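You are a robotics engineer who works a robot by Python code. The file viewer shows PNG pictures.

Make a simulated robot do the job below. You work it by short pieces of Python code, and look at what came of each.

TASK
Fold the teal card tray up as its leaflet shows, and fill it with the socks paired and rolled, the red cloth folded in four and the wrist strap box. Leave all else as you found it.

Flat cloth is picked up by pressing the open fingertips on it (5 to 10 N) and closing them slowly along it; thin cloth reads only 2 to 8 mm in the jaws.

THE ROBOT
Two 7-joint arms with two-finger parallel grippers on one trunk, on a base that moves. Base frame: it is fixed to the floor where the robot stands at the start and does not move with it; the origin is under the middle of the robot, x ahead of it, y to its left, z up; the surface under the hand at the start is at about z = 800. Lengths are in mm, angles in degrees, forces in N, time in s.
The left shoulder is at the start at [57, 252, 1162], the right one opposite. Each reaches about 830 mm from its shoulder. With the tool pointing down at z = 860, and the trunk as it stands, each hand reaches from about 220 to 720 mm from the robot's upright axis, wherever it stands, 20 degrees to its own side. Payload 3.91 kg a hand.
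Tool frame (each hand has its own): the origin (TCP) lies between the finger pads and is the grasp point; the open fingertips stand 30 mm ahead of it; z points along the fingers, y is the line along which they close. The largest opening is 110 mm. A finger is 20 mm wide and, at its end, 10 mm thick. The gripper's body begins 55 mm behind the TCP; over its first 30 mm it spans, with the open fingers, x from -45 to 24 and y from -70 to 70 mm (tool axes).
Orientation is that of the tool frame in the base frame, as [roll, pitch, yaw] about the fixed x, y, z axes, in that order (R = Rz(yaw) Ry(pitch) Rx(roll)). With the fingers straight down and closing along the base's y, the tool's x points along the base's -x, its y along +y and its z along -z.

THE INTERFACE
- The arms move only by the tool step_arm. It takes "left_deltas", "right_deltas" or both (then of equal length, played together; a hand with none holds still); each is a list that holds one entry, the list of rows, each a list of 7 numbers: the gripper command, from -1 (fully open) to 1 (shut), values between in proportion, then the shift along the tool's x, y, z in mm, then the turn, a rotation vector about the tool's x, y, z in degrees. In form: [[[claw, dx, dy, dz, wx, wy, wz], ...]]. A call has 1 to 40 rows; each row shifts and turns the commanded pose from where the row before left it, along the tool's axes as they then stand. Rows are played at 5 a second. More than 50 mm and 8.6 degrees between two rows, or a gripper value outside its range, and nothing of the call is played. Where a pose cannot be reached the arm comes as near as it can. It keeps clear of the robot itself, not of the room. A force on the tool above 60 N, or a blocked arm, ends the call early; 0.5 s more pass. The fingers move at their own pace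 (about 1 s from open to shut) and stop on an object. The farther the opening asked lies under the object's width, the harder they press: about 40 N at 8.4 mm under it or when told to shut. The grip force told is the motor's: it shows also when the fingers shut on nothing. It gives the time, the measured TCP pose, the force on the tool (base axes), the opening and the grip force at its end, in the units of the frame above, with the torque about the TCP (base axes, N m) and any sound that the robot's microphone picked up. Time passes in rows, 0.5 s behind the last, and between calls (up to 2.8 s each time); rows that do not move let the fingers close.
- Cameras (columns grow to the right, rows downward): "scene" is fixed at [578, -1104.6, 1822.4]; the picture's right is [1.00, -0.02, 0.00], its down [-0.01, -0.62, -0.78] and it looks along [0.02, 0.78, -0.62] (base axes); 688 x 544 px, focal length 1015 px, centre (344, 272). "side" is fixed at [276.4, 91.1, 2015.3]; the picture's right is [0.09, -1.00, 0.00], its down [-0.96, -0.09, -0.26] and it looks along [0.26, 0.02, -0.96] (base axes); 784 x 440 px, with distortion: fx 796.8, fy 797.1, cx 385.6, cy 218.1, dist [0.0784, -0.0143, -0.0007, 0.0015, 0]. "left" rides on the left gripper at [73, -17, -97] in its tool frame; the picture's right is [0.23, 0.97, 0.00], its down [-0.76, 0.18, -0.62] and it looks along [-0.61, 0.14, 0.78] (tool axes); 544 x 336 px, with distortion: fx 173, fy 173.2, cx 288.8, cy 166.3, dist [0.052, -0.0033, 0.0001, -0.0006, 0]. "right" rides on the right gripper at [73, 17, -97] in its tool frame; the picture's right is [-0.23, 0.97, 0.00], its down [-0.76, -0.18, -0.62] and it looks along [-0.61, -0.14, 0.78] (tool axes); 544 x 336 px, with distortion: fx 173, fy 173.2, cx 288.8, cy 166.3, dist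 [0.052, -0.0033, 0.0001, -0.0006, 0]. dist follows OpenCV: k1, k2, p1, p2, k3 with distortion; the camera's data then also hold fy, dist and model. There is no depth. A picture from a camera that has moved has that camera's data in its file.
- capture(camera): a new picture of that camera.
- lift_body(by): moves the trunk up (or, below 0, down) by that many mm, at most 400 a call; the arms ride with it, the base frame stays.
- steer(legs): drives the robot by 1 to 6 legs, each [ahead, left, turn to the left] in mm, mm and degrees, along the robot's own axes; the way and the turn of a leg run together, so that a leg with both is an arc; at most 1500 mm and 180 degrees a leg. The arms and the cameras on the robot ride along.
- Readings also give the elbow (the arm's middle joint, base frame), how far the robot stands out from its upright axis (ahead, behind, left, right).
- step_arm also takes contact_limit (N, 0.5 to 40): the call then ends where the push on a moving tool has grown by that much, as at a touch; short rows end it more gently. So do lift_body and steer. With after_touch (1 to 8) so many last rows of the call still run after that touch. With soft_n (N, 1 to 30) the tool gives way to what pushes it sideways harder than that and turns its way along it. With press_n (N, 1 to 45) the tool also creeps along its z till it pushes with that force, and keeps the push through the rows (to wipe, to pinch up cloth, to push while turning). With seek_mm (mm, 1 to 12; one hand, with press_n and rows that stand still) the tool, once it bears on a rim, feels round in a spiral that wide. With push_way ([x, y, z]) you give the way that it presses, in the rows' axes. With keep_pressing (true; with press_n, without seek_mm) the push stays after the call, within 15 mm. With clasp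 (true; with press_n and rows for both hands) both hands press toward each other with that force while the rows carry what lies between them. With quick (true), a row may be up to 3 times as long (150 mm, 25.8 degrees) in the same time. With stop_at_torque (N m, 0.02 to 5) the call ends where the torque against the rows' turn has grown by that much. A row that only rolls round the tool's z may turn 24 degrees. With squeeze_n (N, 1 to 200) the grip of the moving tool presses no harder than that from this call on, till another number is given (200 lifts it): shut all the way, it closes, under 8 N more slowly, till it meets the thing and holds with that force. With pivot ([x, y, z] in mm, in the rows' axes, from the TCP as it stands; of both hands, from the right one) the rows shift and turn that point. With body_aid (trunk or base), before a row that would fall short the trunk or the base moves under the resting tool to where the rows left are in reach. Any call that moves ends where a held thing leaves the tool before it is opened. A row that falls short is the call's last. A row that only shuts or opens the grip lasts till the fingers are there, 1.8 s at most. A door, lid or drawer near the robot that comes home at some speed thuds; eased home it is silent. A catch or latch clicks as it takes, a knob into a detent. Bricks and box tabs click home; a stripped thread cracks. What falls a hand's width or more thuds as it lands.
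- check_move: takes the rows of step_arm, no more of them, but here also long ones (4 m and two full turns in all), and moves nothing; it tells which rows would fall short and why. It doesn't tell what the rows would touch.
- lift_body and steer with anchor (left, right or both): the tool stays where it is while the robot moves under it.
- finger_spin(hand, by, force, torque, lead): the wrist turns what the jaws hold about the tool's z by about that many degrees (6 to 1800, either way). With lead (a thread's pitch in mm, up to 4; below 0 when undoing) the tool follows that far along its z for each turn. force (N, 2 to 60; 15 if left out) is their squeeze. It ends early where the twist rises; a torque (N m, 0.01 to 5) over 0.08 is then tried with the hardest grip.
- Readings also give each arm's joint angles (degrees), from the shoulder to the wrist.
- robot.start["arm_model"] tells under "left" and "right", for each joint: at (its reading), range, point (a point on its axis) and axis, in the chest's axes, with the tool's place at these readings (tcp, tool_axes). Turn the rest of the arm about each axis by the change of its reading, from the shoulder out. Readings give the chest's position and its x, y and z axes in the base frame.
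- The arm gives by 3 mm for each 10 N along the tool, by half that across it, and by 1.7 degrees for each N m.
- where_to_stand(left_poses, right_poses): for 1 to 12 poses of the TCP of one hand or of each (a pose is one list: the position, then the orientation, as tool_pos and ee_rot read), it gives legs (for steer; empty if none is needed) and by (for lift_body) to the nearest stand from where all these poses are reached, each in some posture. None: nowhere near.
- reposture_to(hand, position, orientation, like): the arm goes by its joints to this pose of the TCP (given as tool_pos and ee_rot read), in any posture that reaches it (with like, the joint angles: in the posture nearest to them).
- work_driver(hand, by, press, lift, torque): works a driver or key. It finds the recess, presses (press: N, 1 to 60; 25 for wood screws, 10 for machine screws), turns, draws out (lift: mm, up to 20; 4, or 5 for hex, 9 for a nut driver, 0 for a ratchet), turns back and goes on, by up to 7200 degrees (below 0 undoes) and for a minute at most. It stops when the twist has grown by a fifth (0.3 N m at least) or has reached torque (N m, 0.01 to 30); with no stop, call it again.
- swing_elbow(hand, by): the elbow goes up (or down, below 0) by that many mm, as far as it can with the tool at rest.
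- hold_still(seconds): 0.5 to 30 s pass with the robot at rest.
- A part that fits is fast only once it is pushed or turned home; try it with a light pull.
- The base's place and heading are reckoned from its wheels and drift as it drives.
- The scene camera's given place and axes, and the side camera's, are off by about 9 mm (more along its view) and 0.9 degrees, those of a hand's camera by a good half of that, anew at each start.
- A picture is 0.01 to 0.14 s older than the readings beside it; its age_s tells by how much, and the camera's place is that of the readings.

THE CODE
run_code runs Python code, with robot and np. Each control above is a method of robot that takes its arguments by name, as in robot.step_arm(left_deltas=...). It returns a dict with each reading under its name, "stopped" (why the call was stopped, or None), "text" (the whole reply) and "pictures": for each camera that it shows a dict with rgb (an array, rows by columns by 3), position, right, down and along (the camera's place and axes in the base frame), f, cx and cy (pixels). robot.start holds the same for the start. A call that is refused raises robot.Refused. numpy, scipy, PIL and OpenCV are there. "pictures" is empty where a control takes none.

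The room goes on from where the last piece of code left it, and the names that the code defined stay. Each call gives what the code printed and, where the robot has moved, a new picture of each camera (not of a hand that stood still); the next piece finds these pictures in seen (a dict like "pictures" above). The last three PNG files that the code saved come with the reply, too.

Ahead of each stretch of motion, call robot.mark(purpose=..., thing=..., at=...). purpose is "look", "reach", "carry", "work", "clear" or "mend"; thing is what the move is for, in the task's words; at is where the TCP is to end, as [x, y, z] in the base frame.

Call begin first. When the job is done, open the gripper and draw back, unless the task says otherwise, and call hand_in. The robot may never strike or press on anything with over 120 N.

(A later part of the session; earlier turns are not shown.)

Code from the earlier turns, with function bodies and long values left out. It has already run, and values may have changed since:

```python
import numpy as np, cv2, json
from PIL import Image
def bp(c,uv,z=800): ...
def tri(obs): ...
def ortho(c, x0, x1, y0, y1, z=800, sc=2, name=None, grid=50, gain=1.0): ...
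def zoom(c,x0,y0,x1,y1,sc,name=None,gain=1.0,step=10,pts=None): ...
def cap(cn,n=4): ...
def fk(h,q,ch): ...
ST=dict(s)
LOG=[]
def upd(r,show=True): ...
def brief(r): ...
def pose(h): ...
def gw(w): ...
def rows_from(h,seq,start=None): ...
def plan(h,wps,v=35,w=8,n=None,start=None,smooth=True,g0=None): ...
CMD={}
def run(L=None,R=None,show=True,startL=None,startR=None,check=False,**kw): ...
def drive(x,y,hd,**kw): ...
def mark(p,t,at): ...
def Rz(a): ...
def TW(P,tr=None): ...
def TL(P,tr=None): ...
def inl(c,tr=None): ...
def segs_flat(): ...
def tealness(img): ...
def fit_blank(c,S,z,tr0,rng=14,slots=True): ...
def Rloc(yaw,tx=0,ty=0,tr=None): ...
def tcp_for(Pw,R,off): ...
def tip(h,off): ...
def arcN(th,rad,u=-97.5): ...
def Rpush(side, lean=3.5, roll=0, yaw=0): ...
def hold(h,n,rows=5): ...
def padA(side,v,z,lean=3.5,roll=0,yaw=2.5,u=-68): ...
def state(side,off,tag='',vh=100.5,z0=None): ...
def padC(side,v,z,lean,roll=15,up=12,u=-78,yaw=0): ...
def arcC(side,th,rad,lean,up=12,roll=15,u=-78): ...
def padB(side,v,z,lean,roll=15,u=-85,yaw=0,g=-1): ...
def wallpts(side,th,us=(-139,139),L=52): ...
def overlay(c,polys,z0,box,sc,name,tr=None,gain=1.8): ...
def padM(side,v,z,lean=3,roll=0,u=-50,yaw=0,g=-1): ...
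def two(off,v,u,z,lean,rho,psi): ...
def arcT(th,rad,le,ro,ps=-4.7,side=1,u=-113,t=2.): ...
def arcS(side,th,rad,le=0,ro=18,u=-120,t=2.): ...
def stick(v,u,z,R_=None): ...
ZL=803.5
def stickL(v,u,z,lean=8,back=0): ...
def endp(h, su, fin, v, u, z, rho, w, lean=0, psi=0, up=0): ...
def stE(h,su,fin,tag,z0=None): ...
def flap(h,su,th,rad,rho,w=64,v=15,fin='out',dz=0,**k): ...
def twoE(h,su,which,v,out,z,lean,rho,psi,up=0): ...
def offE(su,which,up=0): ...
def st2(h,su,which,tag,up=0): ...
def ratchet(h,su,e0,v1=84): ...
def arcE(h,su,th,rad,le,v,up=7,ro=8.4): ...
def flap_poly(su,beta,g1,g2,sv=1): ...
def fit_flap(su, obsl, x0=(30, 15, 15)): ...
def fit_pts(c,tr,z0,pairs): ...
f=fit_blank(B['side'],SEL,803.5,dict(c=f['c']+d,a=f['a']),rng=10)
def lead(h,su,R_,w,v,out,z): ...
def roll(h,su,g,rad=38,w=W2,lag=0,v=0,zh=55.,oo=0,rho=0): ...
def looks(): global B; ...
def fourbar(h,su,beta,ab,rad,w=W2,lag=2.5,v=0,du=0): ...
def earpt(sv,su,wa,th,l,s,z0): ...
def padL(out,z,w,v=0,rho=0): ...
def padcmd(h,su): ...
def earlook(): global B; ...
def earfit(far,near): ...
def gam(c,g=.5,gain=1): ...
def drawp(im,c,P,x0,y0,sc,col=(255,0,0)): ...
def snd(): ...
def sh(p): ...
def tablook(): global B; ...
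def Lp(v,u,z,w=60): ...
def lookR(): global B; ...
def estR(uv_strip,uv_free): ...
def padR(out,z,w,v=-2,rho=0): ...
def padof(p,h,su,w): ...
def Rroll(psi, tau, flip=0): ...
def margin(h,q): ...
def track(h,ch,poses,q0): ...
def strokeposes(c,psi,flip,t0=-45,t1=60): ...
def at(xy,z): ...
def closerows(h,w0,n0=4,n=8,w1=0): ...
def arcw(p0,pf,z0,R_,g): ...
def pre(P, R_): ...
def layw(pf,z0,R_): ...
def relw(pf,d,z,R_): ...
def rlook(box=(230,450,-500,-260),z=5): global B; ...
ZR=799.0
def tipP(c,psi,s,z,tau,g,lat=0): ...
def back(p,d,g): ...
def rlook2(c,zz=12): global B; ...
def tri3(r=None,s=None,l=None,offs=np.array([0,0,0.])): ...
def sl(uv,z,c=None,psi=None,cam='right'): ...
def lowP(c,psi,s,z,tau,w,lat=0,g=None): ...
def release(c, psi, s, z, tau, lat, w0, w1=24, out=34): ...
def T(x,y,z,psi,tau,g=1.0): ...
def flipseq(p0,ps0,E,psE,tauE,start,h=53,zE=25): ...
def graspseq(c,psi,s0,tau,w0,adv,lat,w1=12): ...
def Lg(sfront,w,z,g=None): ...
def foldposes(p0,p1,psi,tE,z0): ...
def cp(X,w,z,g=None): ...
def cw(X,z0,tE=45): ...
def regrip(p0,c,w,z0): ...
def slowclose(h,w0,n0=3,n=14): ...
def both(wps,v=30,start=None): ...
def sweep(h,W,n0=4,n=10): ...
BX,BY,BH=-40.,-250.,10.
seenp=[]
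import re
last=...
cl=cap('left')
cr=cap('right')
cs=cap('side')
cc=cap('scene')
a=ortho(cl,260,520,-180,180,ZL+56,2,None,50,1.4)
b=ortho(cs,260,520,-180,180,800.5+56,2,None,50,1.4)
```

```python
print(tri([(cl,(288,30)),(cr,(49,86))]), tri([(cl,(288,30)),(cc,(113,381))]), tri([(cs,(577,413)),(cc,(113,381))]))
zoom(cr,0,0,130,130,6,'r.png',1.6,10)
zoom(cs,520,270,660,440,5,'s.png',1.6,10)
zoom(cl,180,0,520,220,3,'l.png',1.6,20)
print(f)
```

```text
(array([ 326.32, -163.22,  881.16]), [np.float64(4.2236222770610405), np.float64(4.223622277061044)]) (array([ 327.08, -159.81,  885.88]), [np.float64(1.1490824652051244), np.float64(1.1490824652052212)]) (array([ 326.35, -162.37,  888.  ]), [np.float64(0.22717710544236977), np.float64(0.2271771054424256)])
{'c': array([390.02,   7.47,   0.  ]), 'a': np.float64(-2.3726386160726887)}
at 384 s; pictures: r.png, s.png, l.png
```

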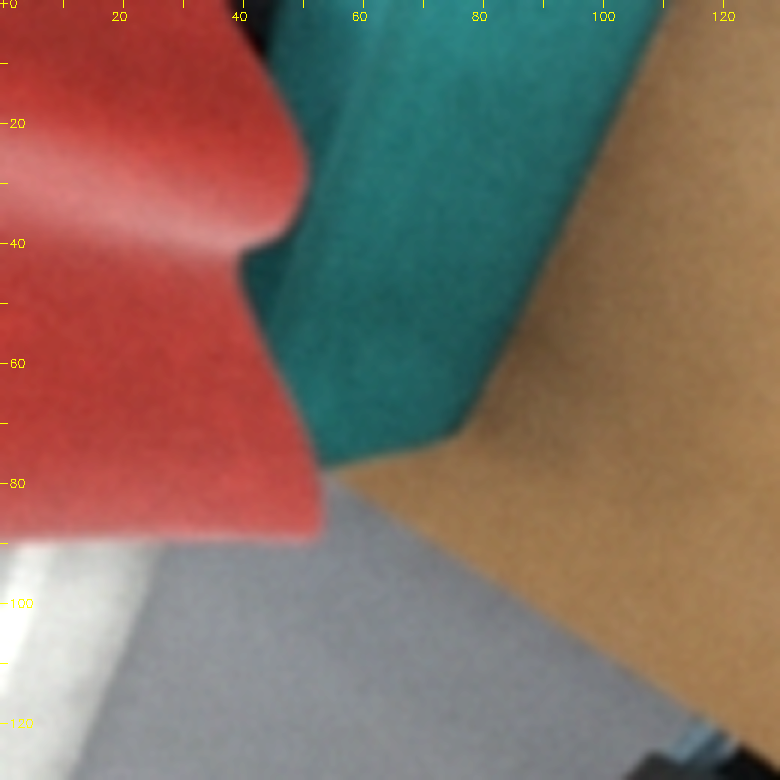

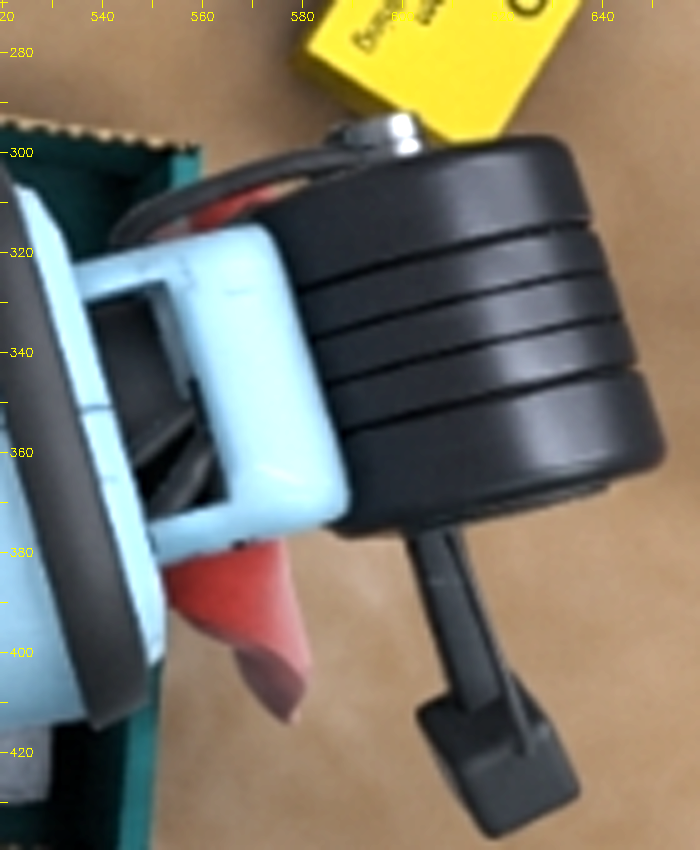

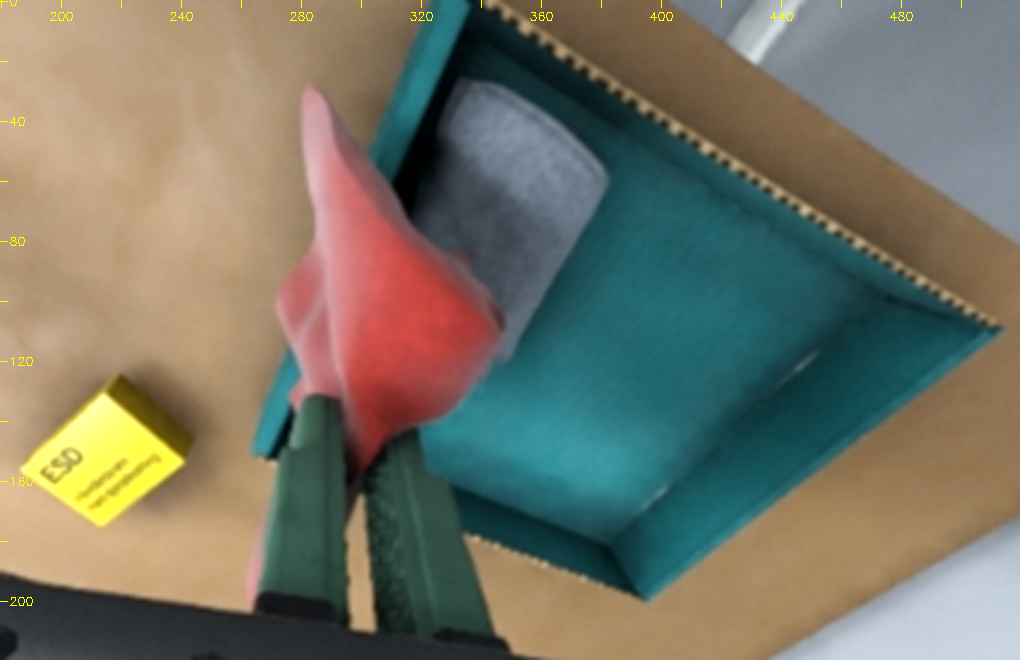

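```python
fl={'c':np.array([396.,7.5,0]),'a':-2.5}
ZF=807.5
def tipL(u,v,h,tau):
    R_=Rroll(-92.5,tau); P_=fl['c']+Rz(fl['a'])@np.array([v,u,0])+[0,0,ZF+h]
    return P_-30*R_[:,2],R_
P1,Q1=tipL(-20,-4,172,16); P2,Q2=tipL(68,-4,142,36)
print(P1,P2)
L=plan('left',[(P1,Q1,1.0),(P2,Q2,1.0)],v=24,w=6)
t=run(L,None,check=True); print(len(L),t)
P3,Q3=tipL(20,-4,14,32)
print(run(L+plan('left',[(P3,Q3,1.0)],start=L[-1][:2]),None,check=True))
if t.startswith('every row'):
    mark('carry','red cloth',P2)
    run(L,None)
    cl=cap('left'); cs=cap('side'); cc=cap('scene')
    zoom(cl,140,0,480,220,3,'l.png',1.6,20)
    zoom(cc,60,150,340,430,3,'sc.png',1.4,20)
    zoom(cs,330,240,600,440,4,'s.png',1.5,20)
```

```text
[ 390.77  -20.57 1008.34] [394.2   57.99 973.77]
9 every row is in reach
every row is in reach
t 388.6 stopped: None
  l [394.6, 58.3, 972.8] [144.2, -0.1, 177.7] F [0.4, 0.5, -0.5] T [-0.03, 0.02, 0.03] w 9.4 21.6 el [239.0, 196.9, 1227.0]
  r [515.9, -339.0, 998.5] [-179.7, 0.0, 61.8] F [0.0, -0.4, 0.4] T [0.03, -0.01, 0.02] w 109.9 0.1 el [373.1, -611.0, 1165.0]
  extra {"left joints allow a turn about the tool's z of": [230.0, -110.0], 'stops so far': '2, the hardest at 90 N'}
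at 389 s; pictures: scene, left, side, l.png, sc.png, s.png
```

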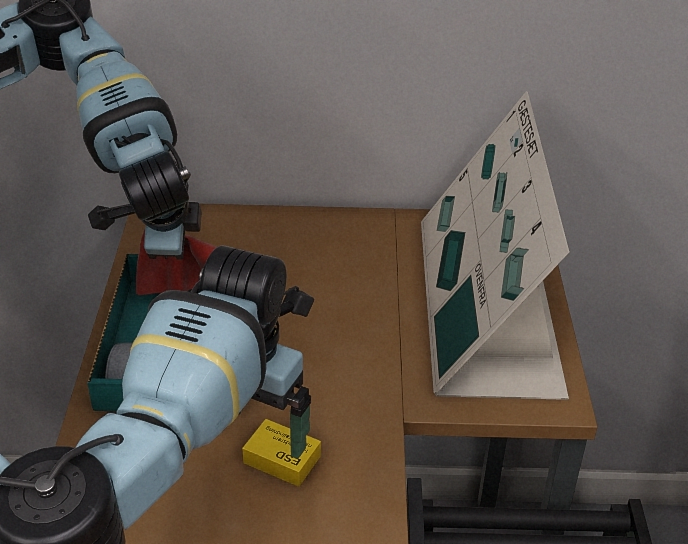

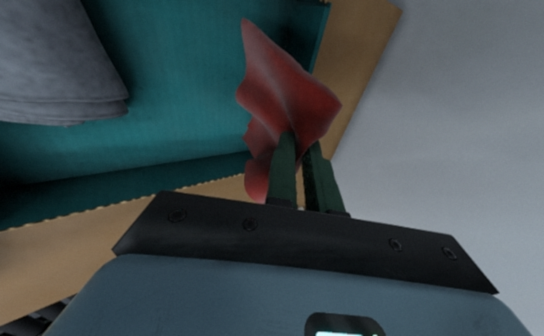

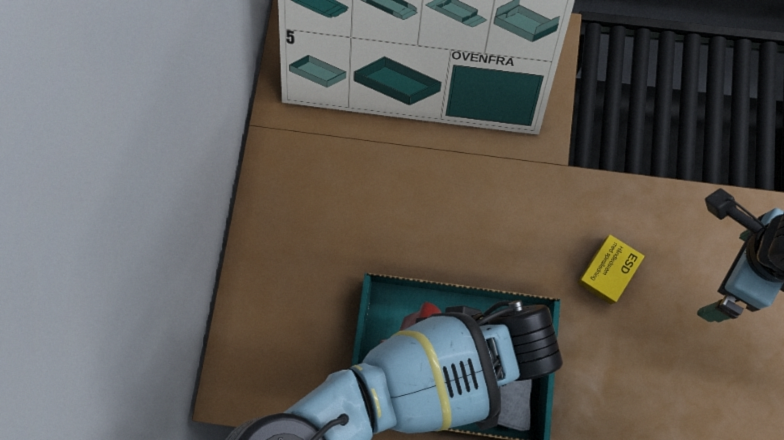

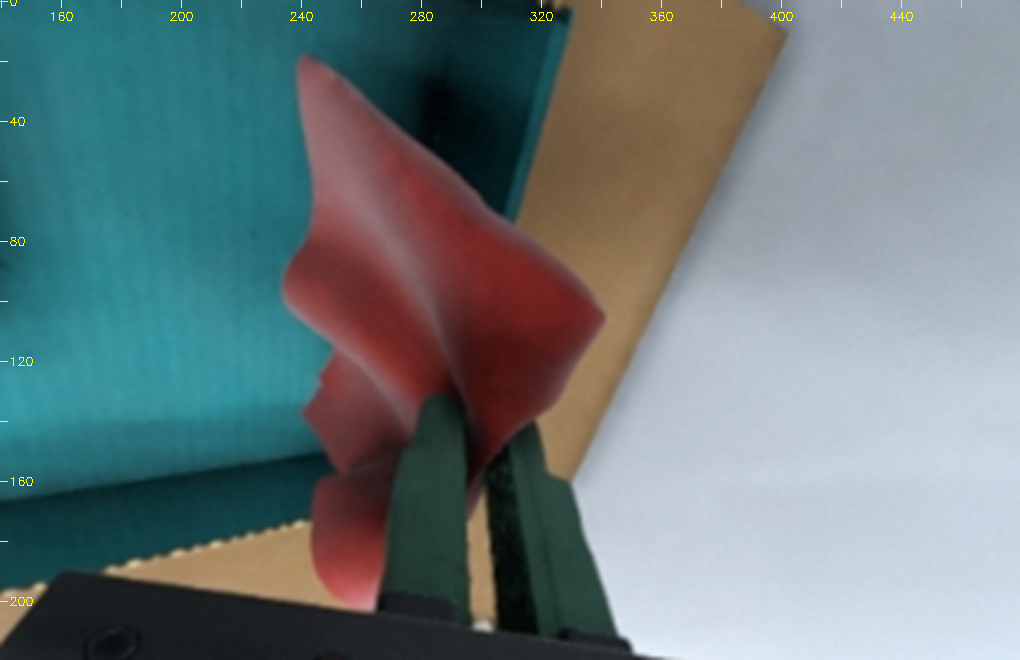

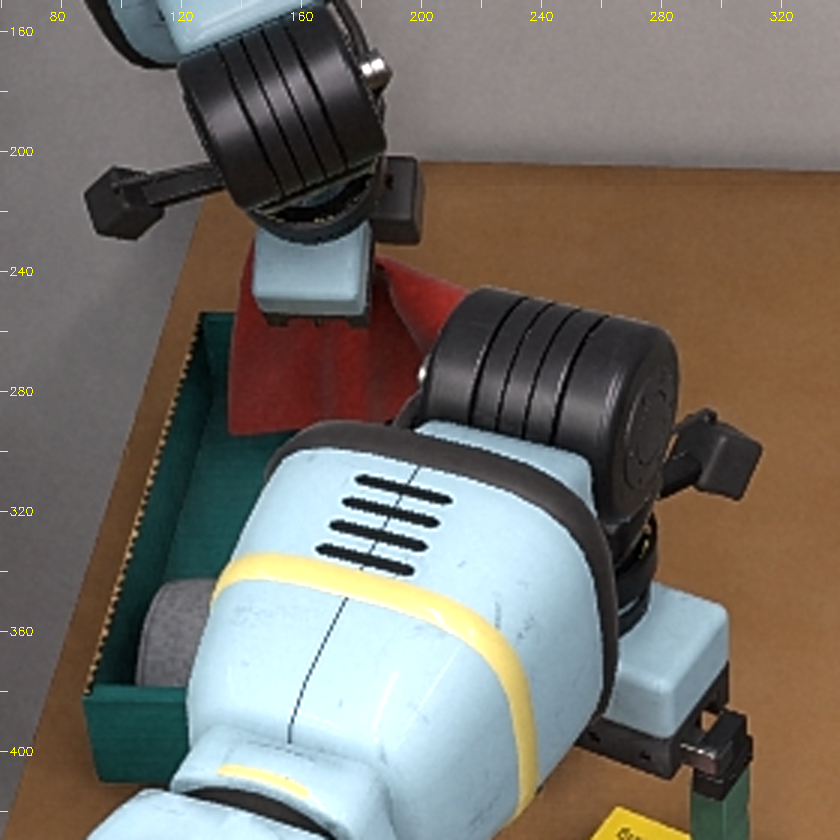

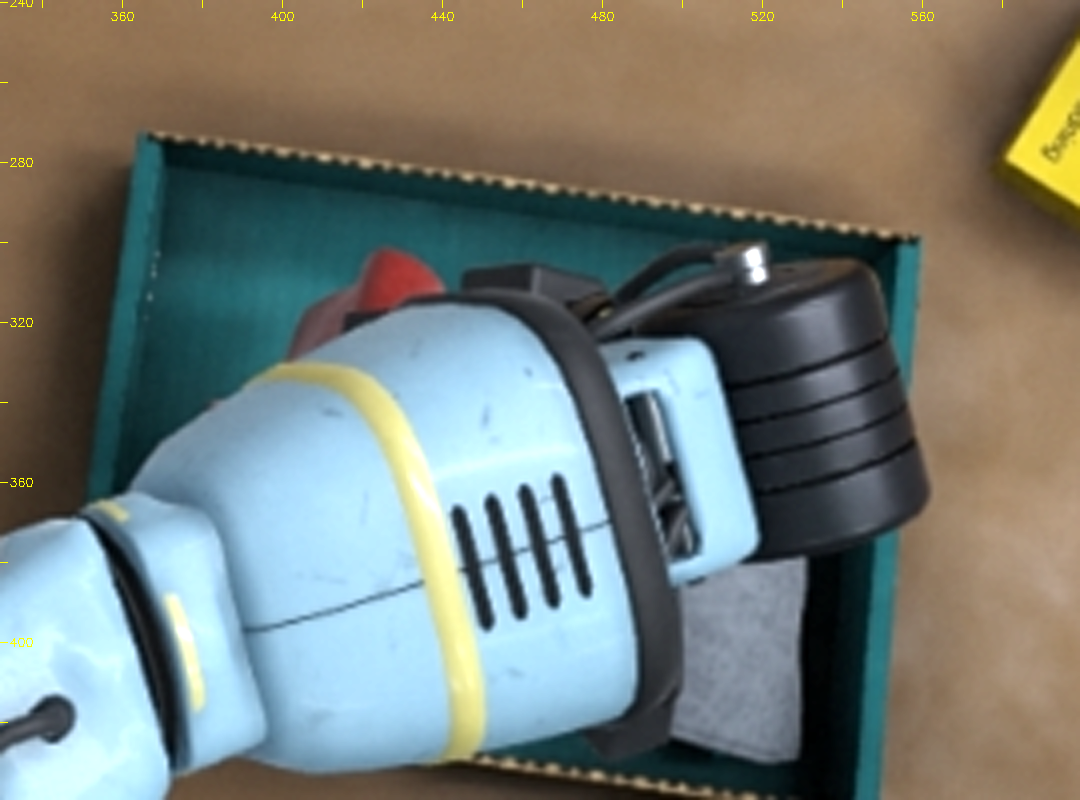

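```python
def toT(P): 
    q=(np.atleast_2d(P)-fl['c'])@Rz(fl['a']); q[:,2]-=ZF; return np.round(q,0)
p,e=tri([(cl,(240,18)),(cc,(136.5,294))]); print(toT(p),e)
for px in ((243,70),(234,95),(250,118),(246,128),(240,137),(252,156)):
    print(px,toT(bp(cl,px,p[2])))
p,e=tri([(cl,(252,195)),(cs,(427,303))]); print('free fold corner',toT(p),e)
for px in ((403,325),(385,340),(412,315)): print('side',px,toT(bp(cs,px,860)+[6,2,0]),toT(bp(cs,px,920)+[6,2,0]))
print(toT(bp(cl,(341,105),955)), toT(pose('left')[0]+30*pose('left')[1][:,2]))
```

```text
[[-72.  57.  39.]] [np.float64(4.8583936978370605), np.float64(4.85839369783695)]
(243, 70) [[-29.  65.  39.]]
(234, 95) [[-3. 56. 39.]]
(250, 118) [[25. 78. 39.]]
(246, 128) [[39. 74. 39.]]
(240, 137) [[51. 66. 39.]]
(252, 156) [[88. 88. 39.]]
free fold corner [[ 52.  42. 132.]] [np.float64(5.573816386460694), np.float64(5.57381638646074)]
side (403, 325) [[32. 78. 52.]] [[ 24.  78. 112.]]
side (385, 340) [[  7. 101.  52.]] [[  1.  99. 112.]]
side (412, 315) [[48. 67. 52.]] [[ 39.  67. 112.]]
[[-38.  95. 148.]] [[ -4.  68. 141.]]
at 389 s; pictures: none, as the robot has not moved
```

```python
w=[tipL(106,-2,116,36),tipL(106,-2,102,36),tipL(76,-2,90,36),tipL(58,-2,72,35)]
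L=plan('left',[(P,Q,1.0) for P,Q in w[:2]],v=16,start=CMD['left'])
L+=plan('left',[(P,Q,1.0) for P,Q in w[2:]],v=13,start=L[-1][:2])
t=run(L,None,check=True,startL=CMD['left']); print(len(L),t)
if t.startswith('every row'):
    mark('carry','red cloth',L[-1][0])
    run(L,None,startL=CMD['left'])
    cl=cap('left'); cs=cap('side'); cc=cap('scene')
    zoom(cl,140,0,480,220,3,'l.png',1.8,20)
    zoom(cc,60,150,340,430,3,'sc.png',1.4,20)
    zoom(cs,330,240,600,440,4,'s.png',1.5,20)
```

```text
9 every row is in reach
t 392.1 stopped: None
  l [396.0, 48.6, 903.4] [144.9, -0.1, 177.7] F [0.3, 0.2, -0.2] T [-0.01, 0.02, 0.01] w 9.4 21.0 el [252.9, 184.0, 1185.9]
  r [515.9, -339.0, 998.5] [-179.7, 0.0, 61.8] F [-0.1, -0.2, 0.2] T [0.02, -0.01, 0.02] w 109.9 0.1 el [372.9, -611.0, 1166.0]
  extra {"left joints allow a turn about the tool's z of": [240.0, -110.0], 'stops so far': '2, the hardest at 90 N'}
at 392 s; pictures: scene, left, side, l.png, sc.png, s.png
```

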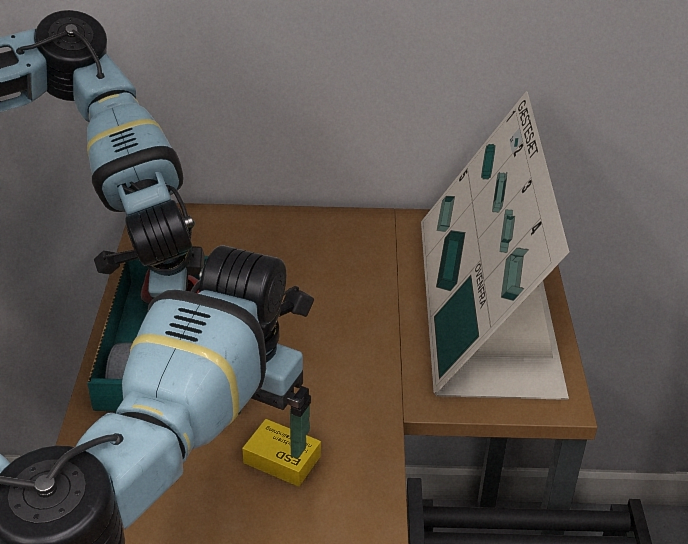

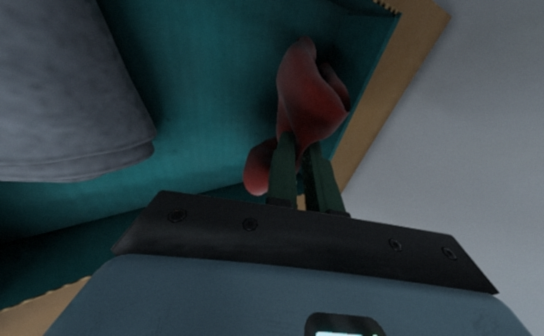

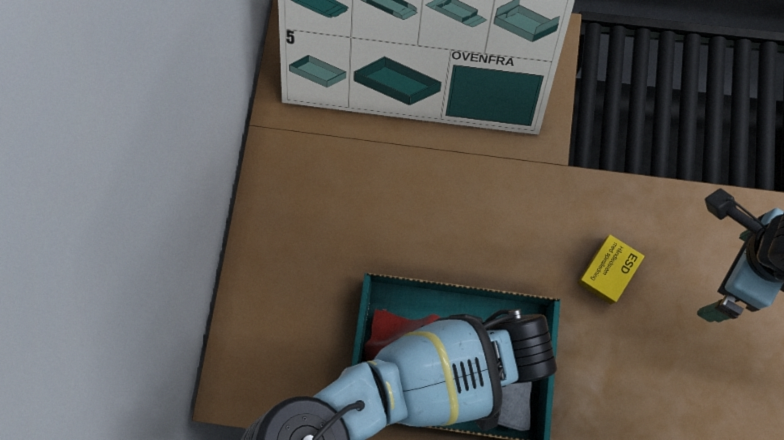

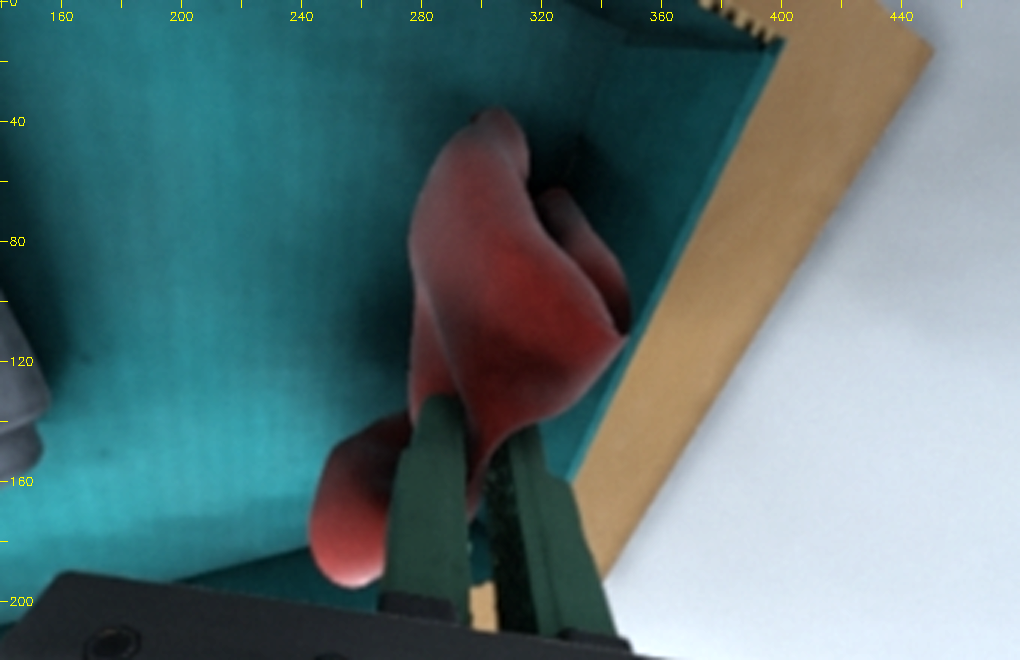

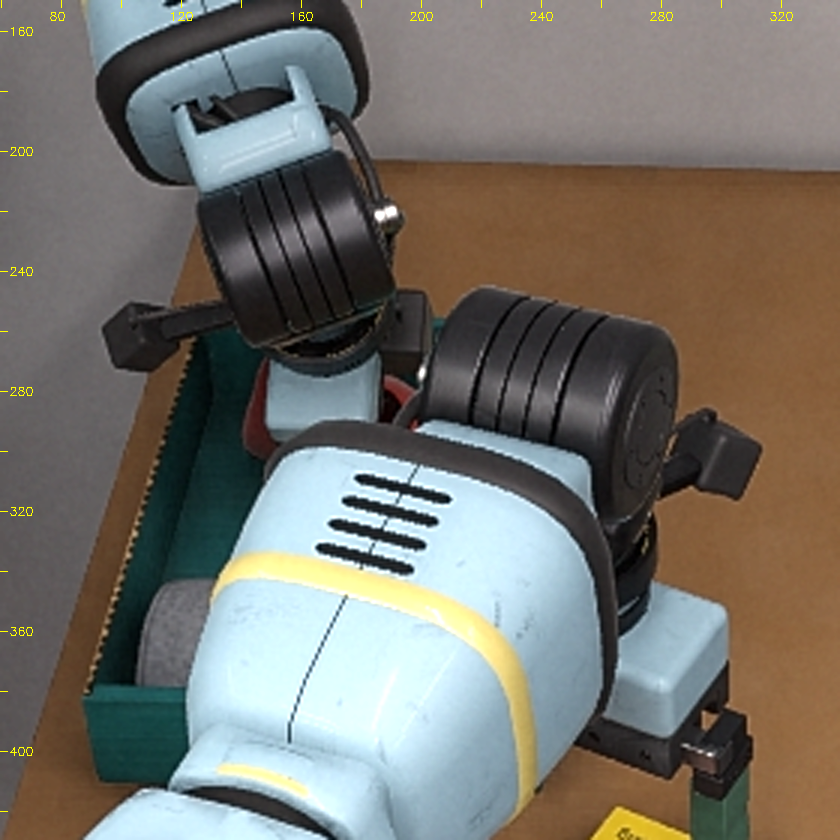

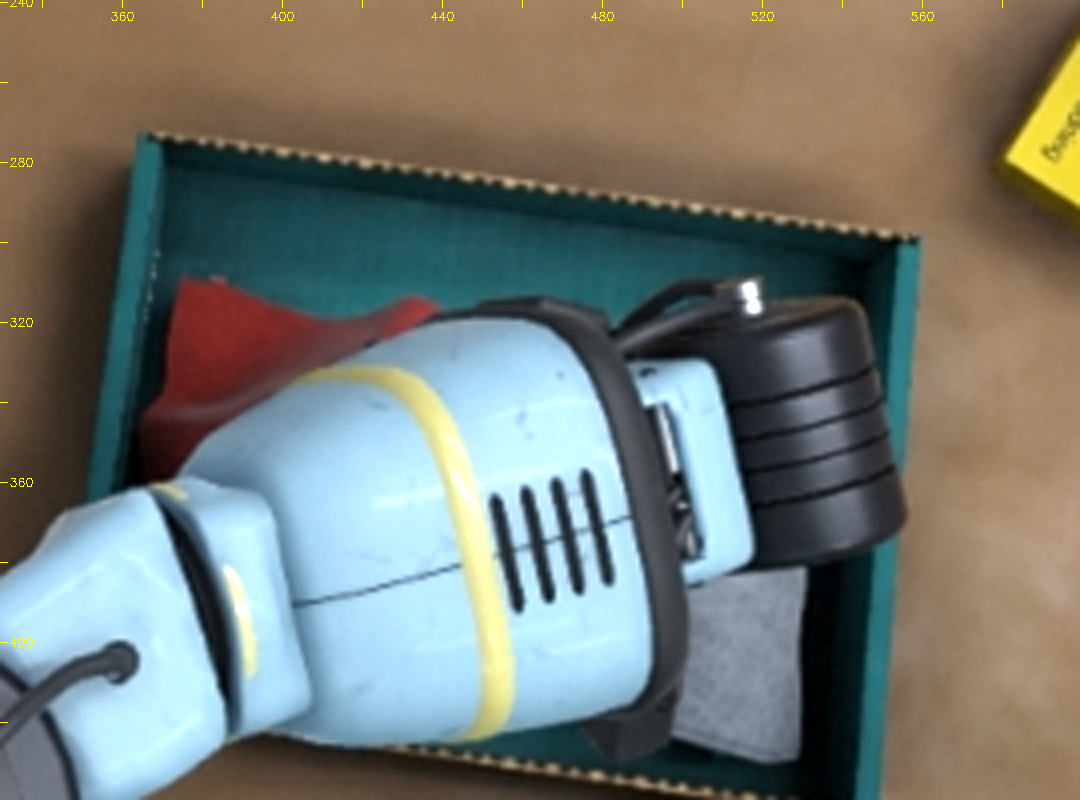

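```python
cl=cap('left',8)
im=cl['rgb'][20:150,255:365].astype(float)
im=np.clip(255*(im/255)**0.6*1.5,0,255).astype(np.uint8)
Image.fromarray(cv2.resize(im,None,fx=8,fy=8,interpolation=cv2.INTER_CUBIC)).save('l.png')
for px in ((298,39),(305,36),(315,52),(322,62),(348,100),(277,80)):
    print(px,toT(bp(cl,px,ZF+3)),toT(bp(cl,px,ZF+20)))
```

```text
(298, 39) [[-65.  89.   3.]] [[-66.  76.  20.]]
(305, 36) [[-68.  97.   3.]] [[-69.  83.  20.]]
(315, 52) [[-58. 114.   3.]] [[-60.  98.  20.]]
(322, 62) [[-51. 128.   3.]] [[-53. 111.  20.]]
(348, 100) [[-10. 205.   3.]] [[-17. 179.  20.]]
(277, 80) [[-30.  74.   3.]] [[-34.  63.  20.]]
at 392 s; pictures: l.png
```

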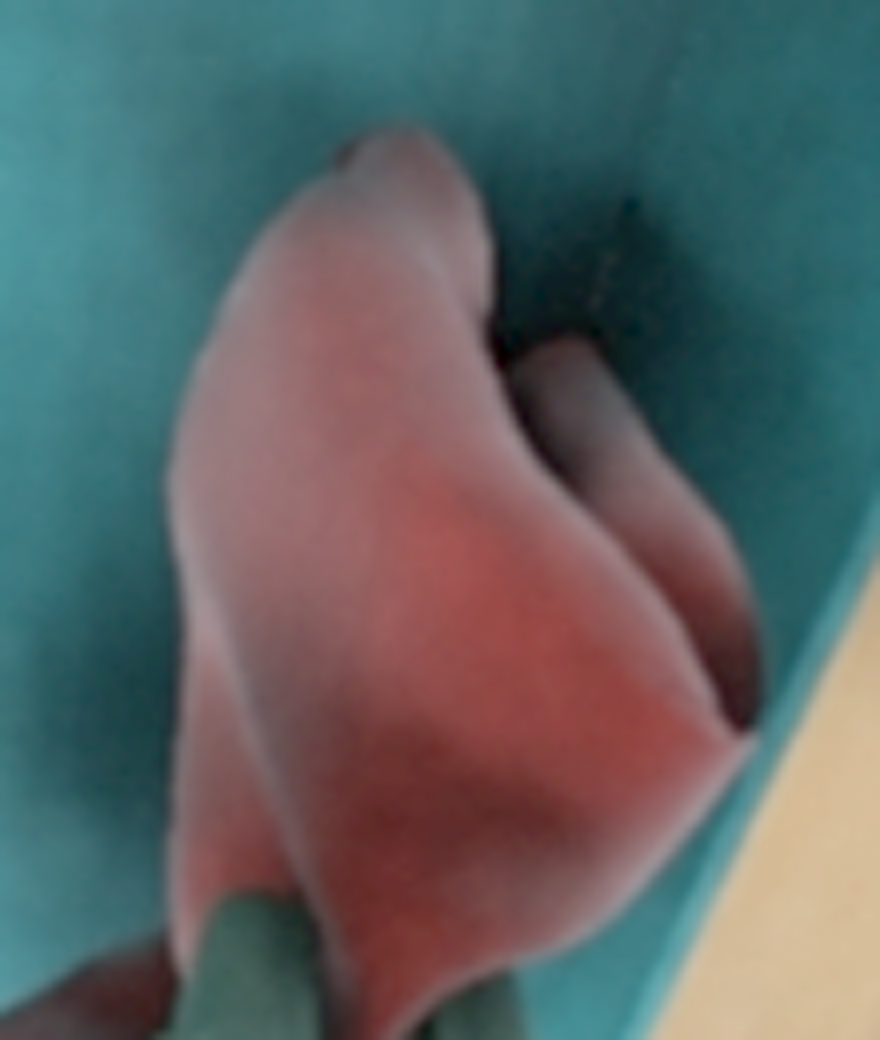

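```python
w=[tipL(32,-2,56,34),tipL(14,-2,36,32),tipL(6,-2,20,30)]
L=plan('left',[(P,Q,1.0) for P,Q in w],v=13,start=CMD['left'])
t=run(L,None,check=True,startL=CMD['left']); print(len(L),t)
if t.startswith('every row'):
    mark('carry','red cloth',L[-1][0])
    run(L,None,startL=CMD['left'])
    cl=cap('left'); cs=cap('side'); cc=cap('scene')
    def gz(c,x0,y0,x1,y1,sc,name,g=.65,k=1.4):
        im=c['rgb'][y0:y1,x0:x1].astype(float); im=np.clip(255*(im/255)**g*k,0,255).astype(np.uint8)
        Image.fromarray(cv2.resize(im,None,fx=sc,fy=sc,interpolation=cv2.INTER_CUBIC)).save(name)
    gz(cl,200,0,440,220,4,'l.png')
    zoom(cs,330,240,600,440,4,'s.png',1.5,20)
```

```text
6 every row is in reach
t 393.7 stopped: None
  l [393.4, -1.0, 853.5] [150.0, -0.1, 177.6] F [0.1, 0.1, -0.4] T [0.01, 0.01, 0.0] w 9.4 21.6 el [270.2, 158.1, 1145.9]
  r [515.9, -338.9, 998.6] [-179.7, 0.0, 61.8] F [-0.2, -0.4, 0.1] T [0.04, -0.03, 0.02] w 109.9 0.1 el [373.9, -612.0, 1162.0]
  extra {"left joints allow a turn about the tool's z of": [240.0, -110.0], 'stops so far': '2, the hardest at 90 N'}
at 394 s; pictures: scene, left, side, l.png, s.png
```

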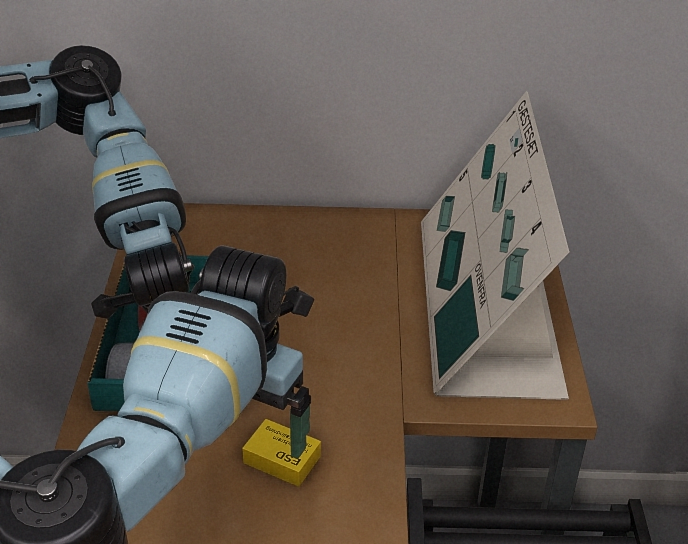

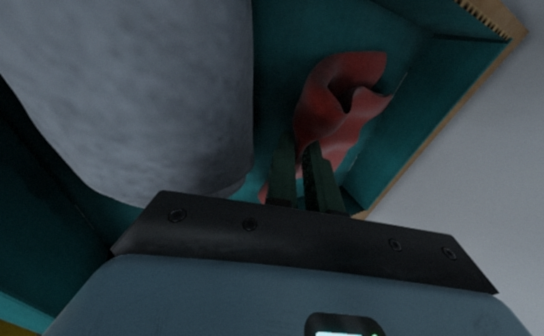

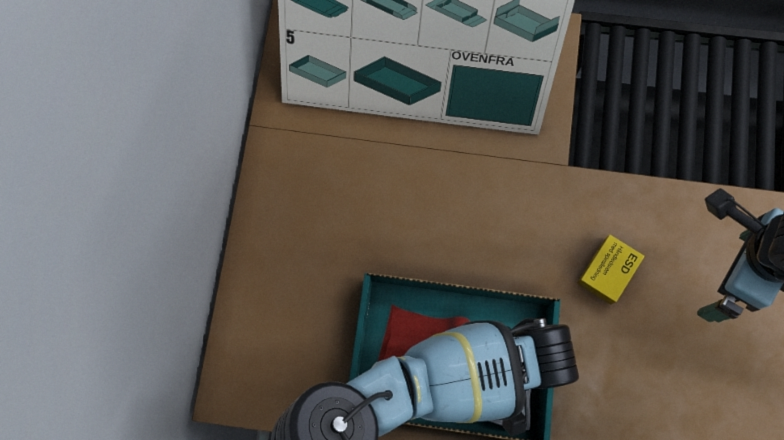

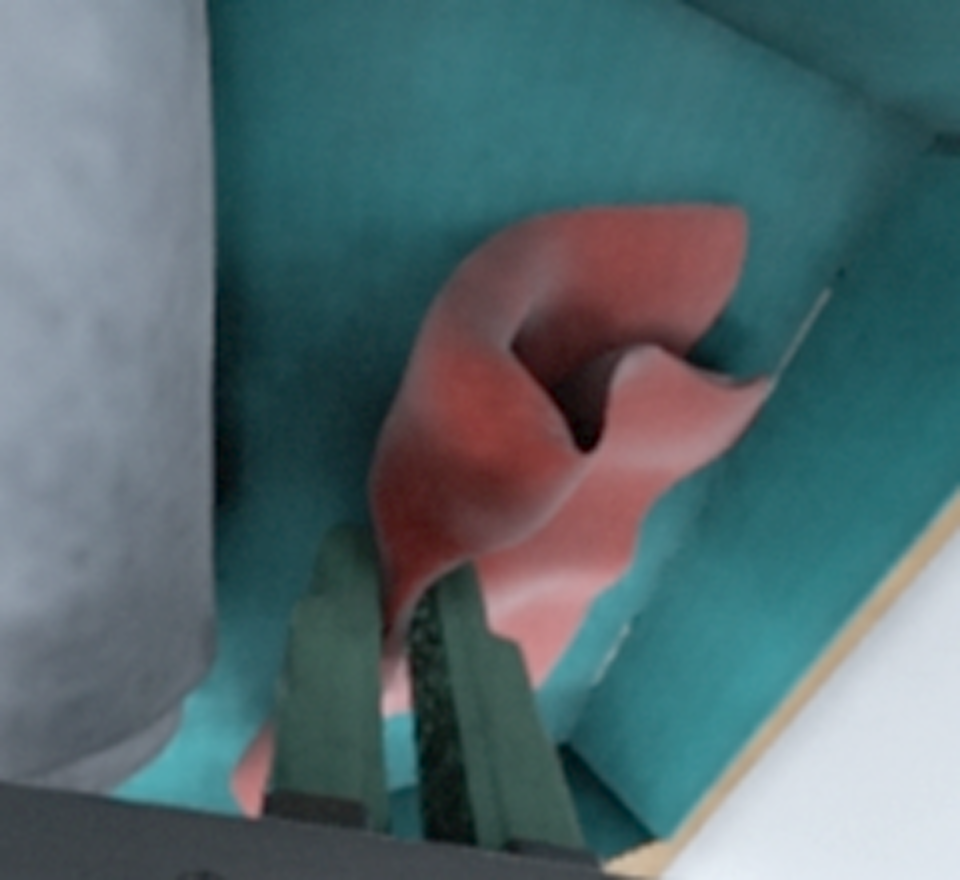

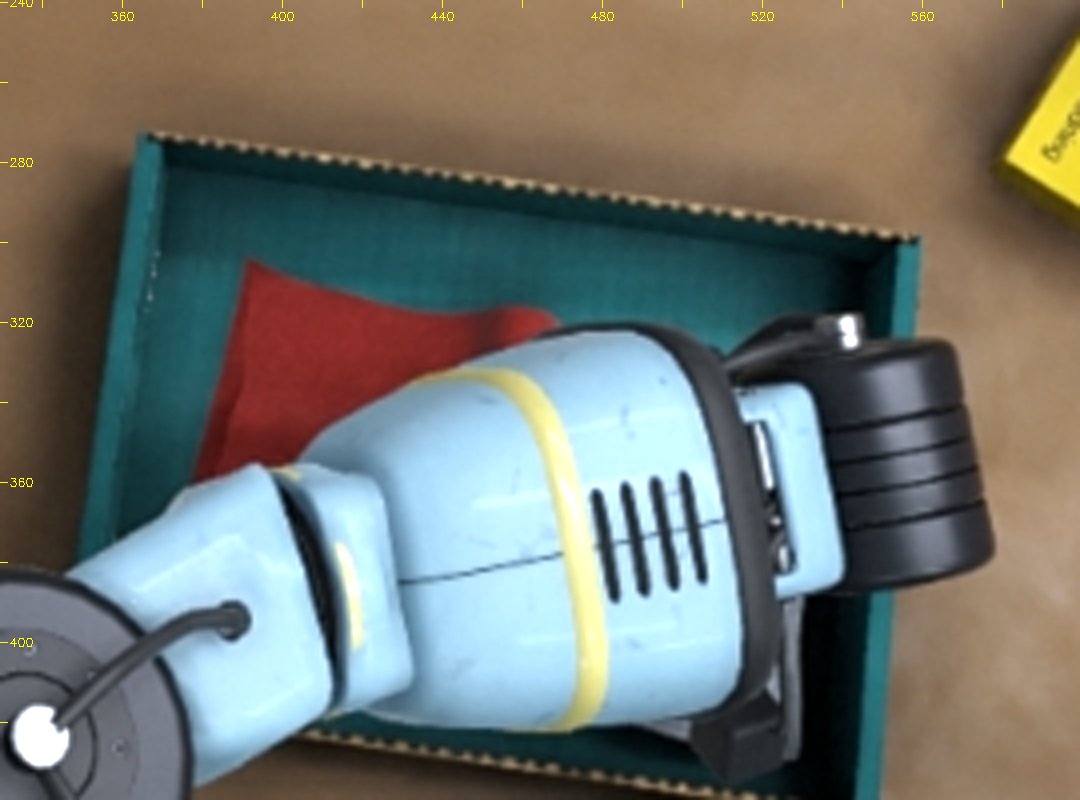

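```python
P0,Q0=CMD['left']
Pa,Qa=tipL(4,-2,21,30); Pb,Qb=tipL(-8,-2,33,26); Pc,Qc=tipL(-6,-2,78,12)
L=[(P0,Q0,gw(22)),(Pa,Qa,gw(34))]+plan('left',[(Pb,Qb,gw(36)),(Pc,Qc,gw(36))],v=16,w=5,start=(Pa,Qa),g0=gw(34))
t=run(L,None,check=True,startL=CMD['left']); print(len(L),t)
if t.startswith('every row'):
    mark('clear','red cloth',L[-1][0])
    run(L,None,startL=CMD['left'])
    cl=cap('left'); cs=cap('side'); cc=cap('scene')
    gz(cl,200,0,480,220,4,'l.png')
    zoom(cs,330,240,600,440,4,'s.png',1.5,20)
```

```text
7 every row is in reach
t 395.8 stopped: None
  l [393.4, -3.2, 915.0] [168.3, 0.2, 177.3] F [0.3, 0.1, -0.1] T [-0.02, 0.04, 0.01] w 36.6 0.0 el [233.0, 214.0, 1171.9]
  r [515.9, -339.1, 998.4] [-179.7, 0.0, 61.8] F [0.1, -0.2, 0.2] T [0.02, 0.01, 0.02] w 109.9 0.0 el [373.9, -612.0, 1162.0]
  extra {"left joints allow a turn about the tool's z of": [230.0, -110.0], 'stops so far': '2, the hardest at 90 N'}
at 396 s; pictures: scene, left, side, l.png, s.png
```

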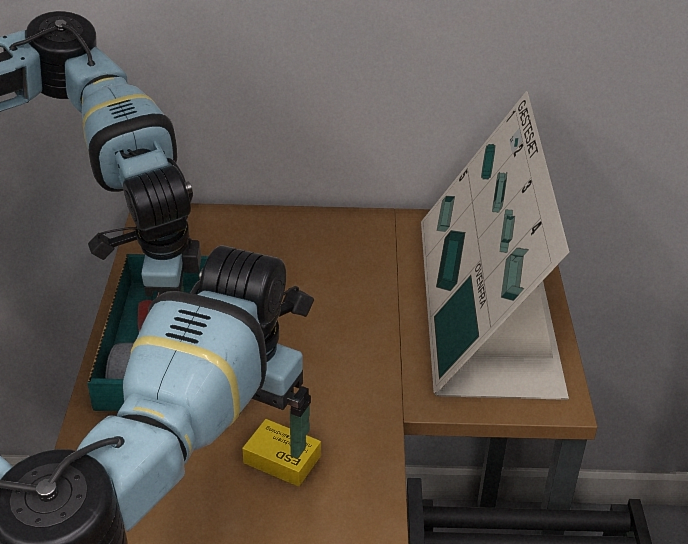

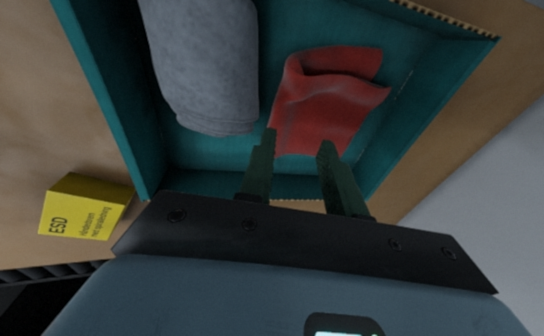

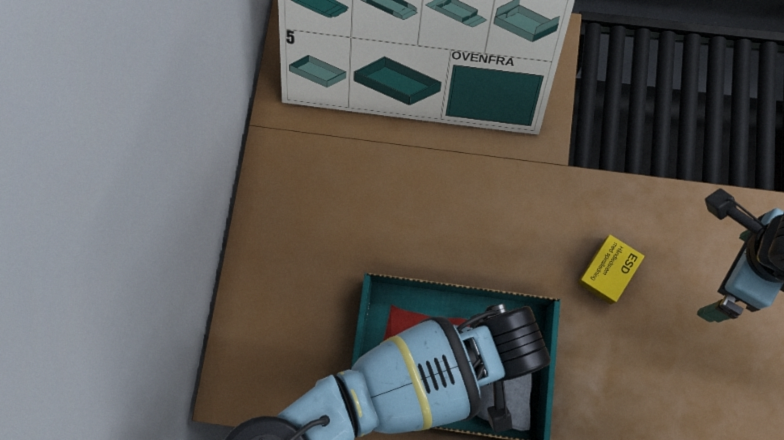

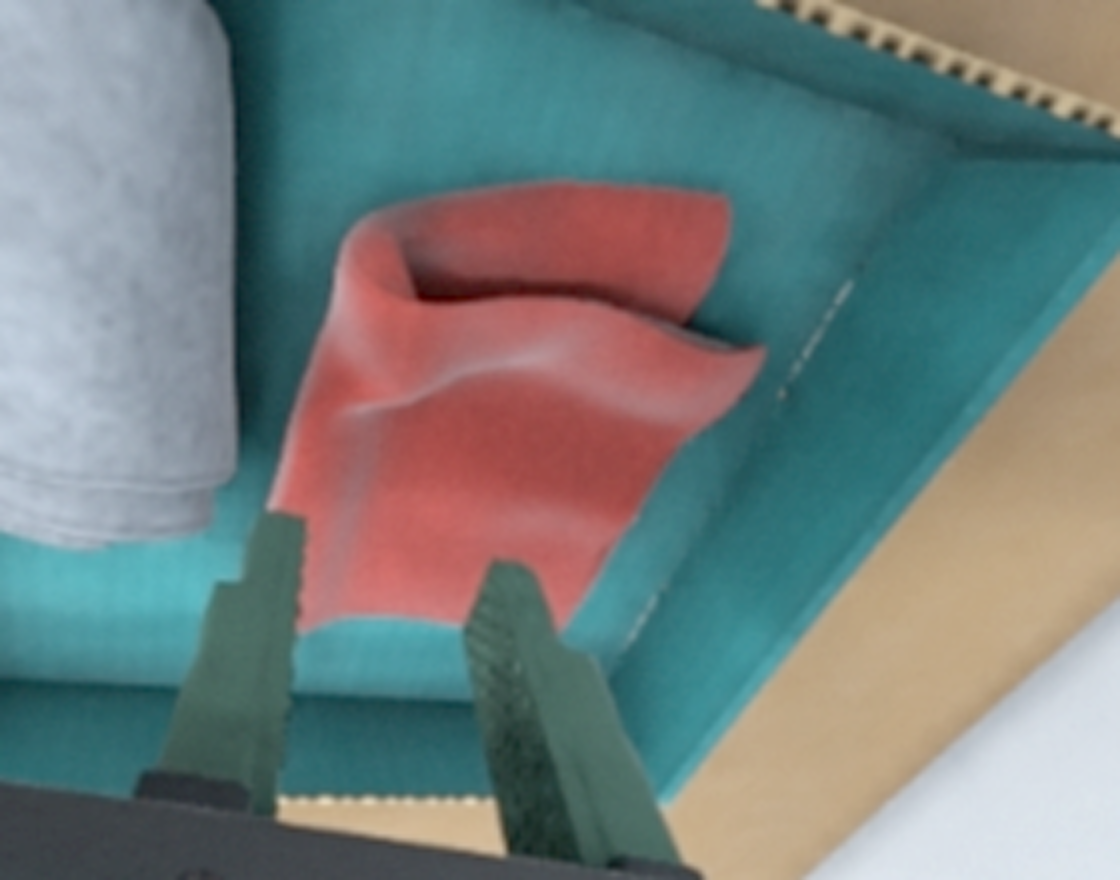

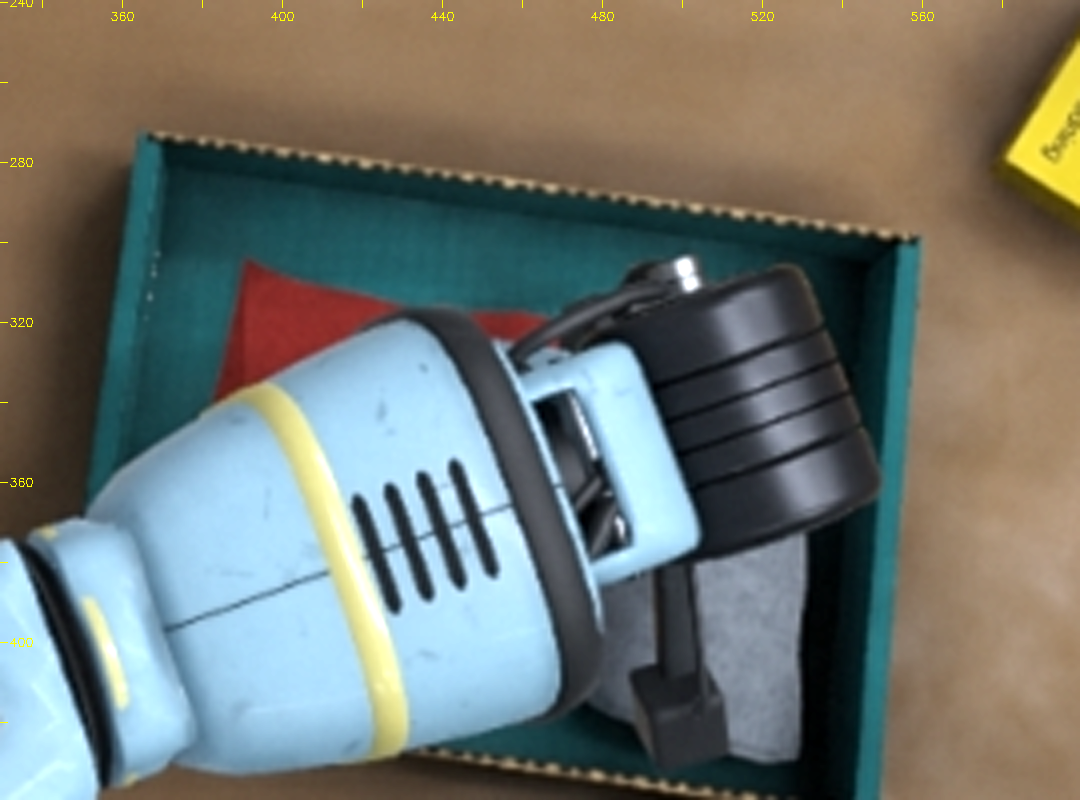

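```python
cl=cap('left',8)
def og(c,x0,x1,y0,y1,z,sc,g=.65,k=1.3,grid=25):
    c2=dict(c); c2['rgb']=np.clip(255*(c['rgb']/255.)**g*k,0,255).astype(np.uint8)
    return ortho(c2,x0,x1,y0,y1,z,sc,None,grid)
Image.fromarray(og(cl,290,500,-80,160,ZF+5,4)).save('o.png')
for nm,px,hs in (('low corner',(382,49),(2,8)),('up corner',(391,87),(5,12,20)),('up mid',(350,74),(15,25,35)),('kink',(303,75),(15,25,35)),('fold near',(286,60),(10,20)),('fold far',(275,158),(5,12)),('free corner',(341,158),(3,8))):
    print(nm,[toT(bp(cl,px,ZF+h))[0].tolist() for h in hs])
print(cl['position'])
```

```text
low corner [[-74.0, 85.0, 2.0], [-74.0, 81.0, 8.0]]
up corner [[-44.0, 118.0, 5.0], [-45.0, 112.0, 12.0], [-47.0, 104.0, 20.0]]
up mid [[-49.0, 54.0, 15.0], [-51.0, 48.0, 25.0], [-52.0, 42.0, 35.0]]
kink [[-40.0, 6.0, 15.0], [-42.0, 3.0, 25.0], [-44.0, -1.0, 35.0]]
fold near [[-48.0, -12.0, 10.0], [-49.0, -14.0, 20.0]]
fold far [[70.0, -0.0, 5.0], [65.0, -2.0, 12.0]]
free corner [[64.0, 104.0, 3.0], [60.0, 100.0, 8.0]]
[ 319.77  -42.27 1001.11]
at 396 s; pictures: o.png
```

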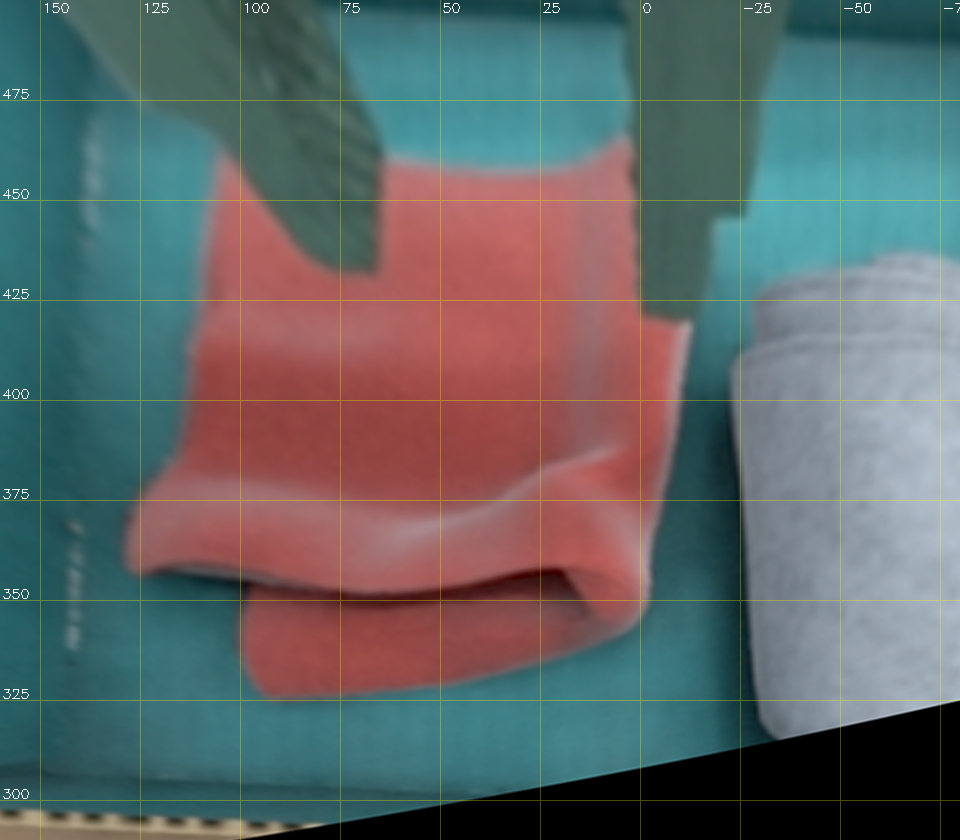

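```python
cr=cap('right',6); cs=cap('side',6)
a=ortho(cr,460,640,-300,-140,ZR+27,3,None,25,1.0); b=ortho(cs,460,640,-300,-140,827.5,3,None,25,1.0); c_=ortho(cl,460,640,-300,-140,ZL+27,3,None,25,1.3)
Image.fromarray(np.hstack([a,b,c_])).save('o.png')
```

```text
at 396 s; pictures: o.png
```

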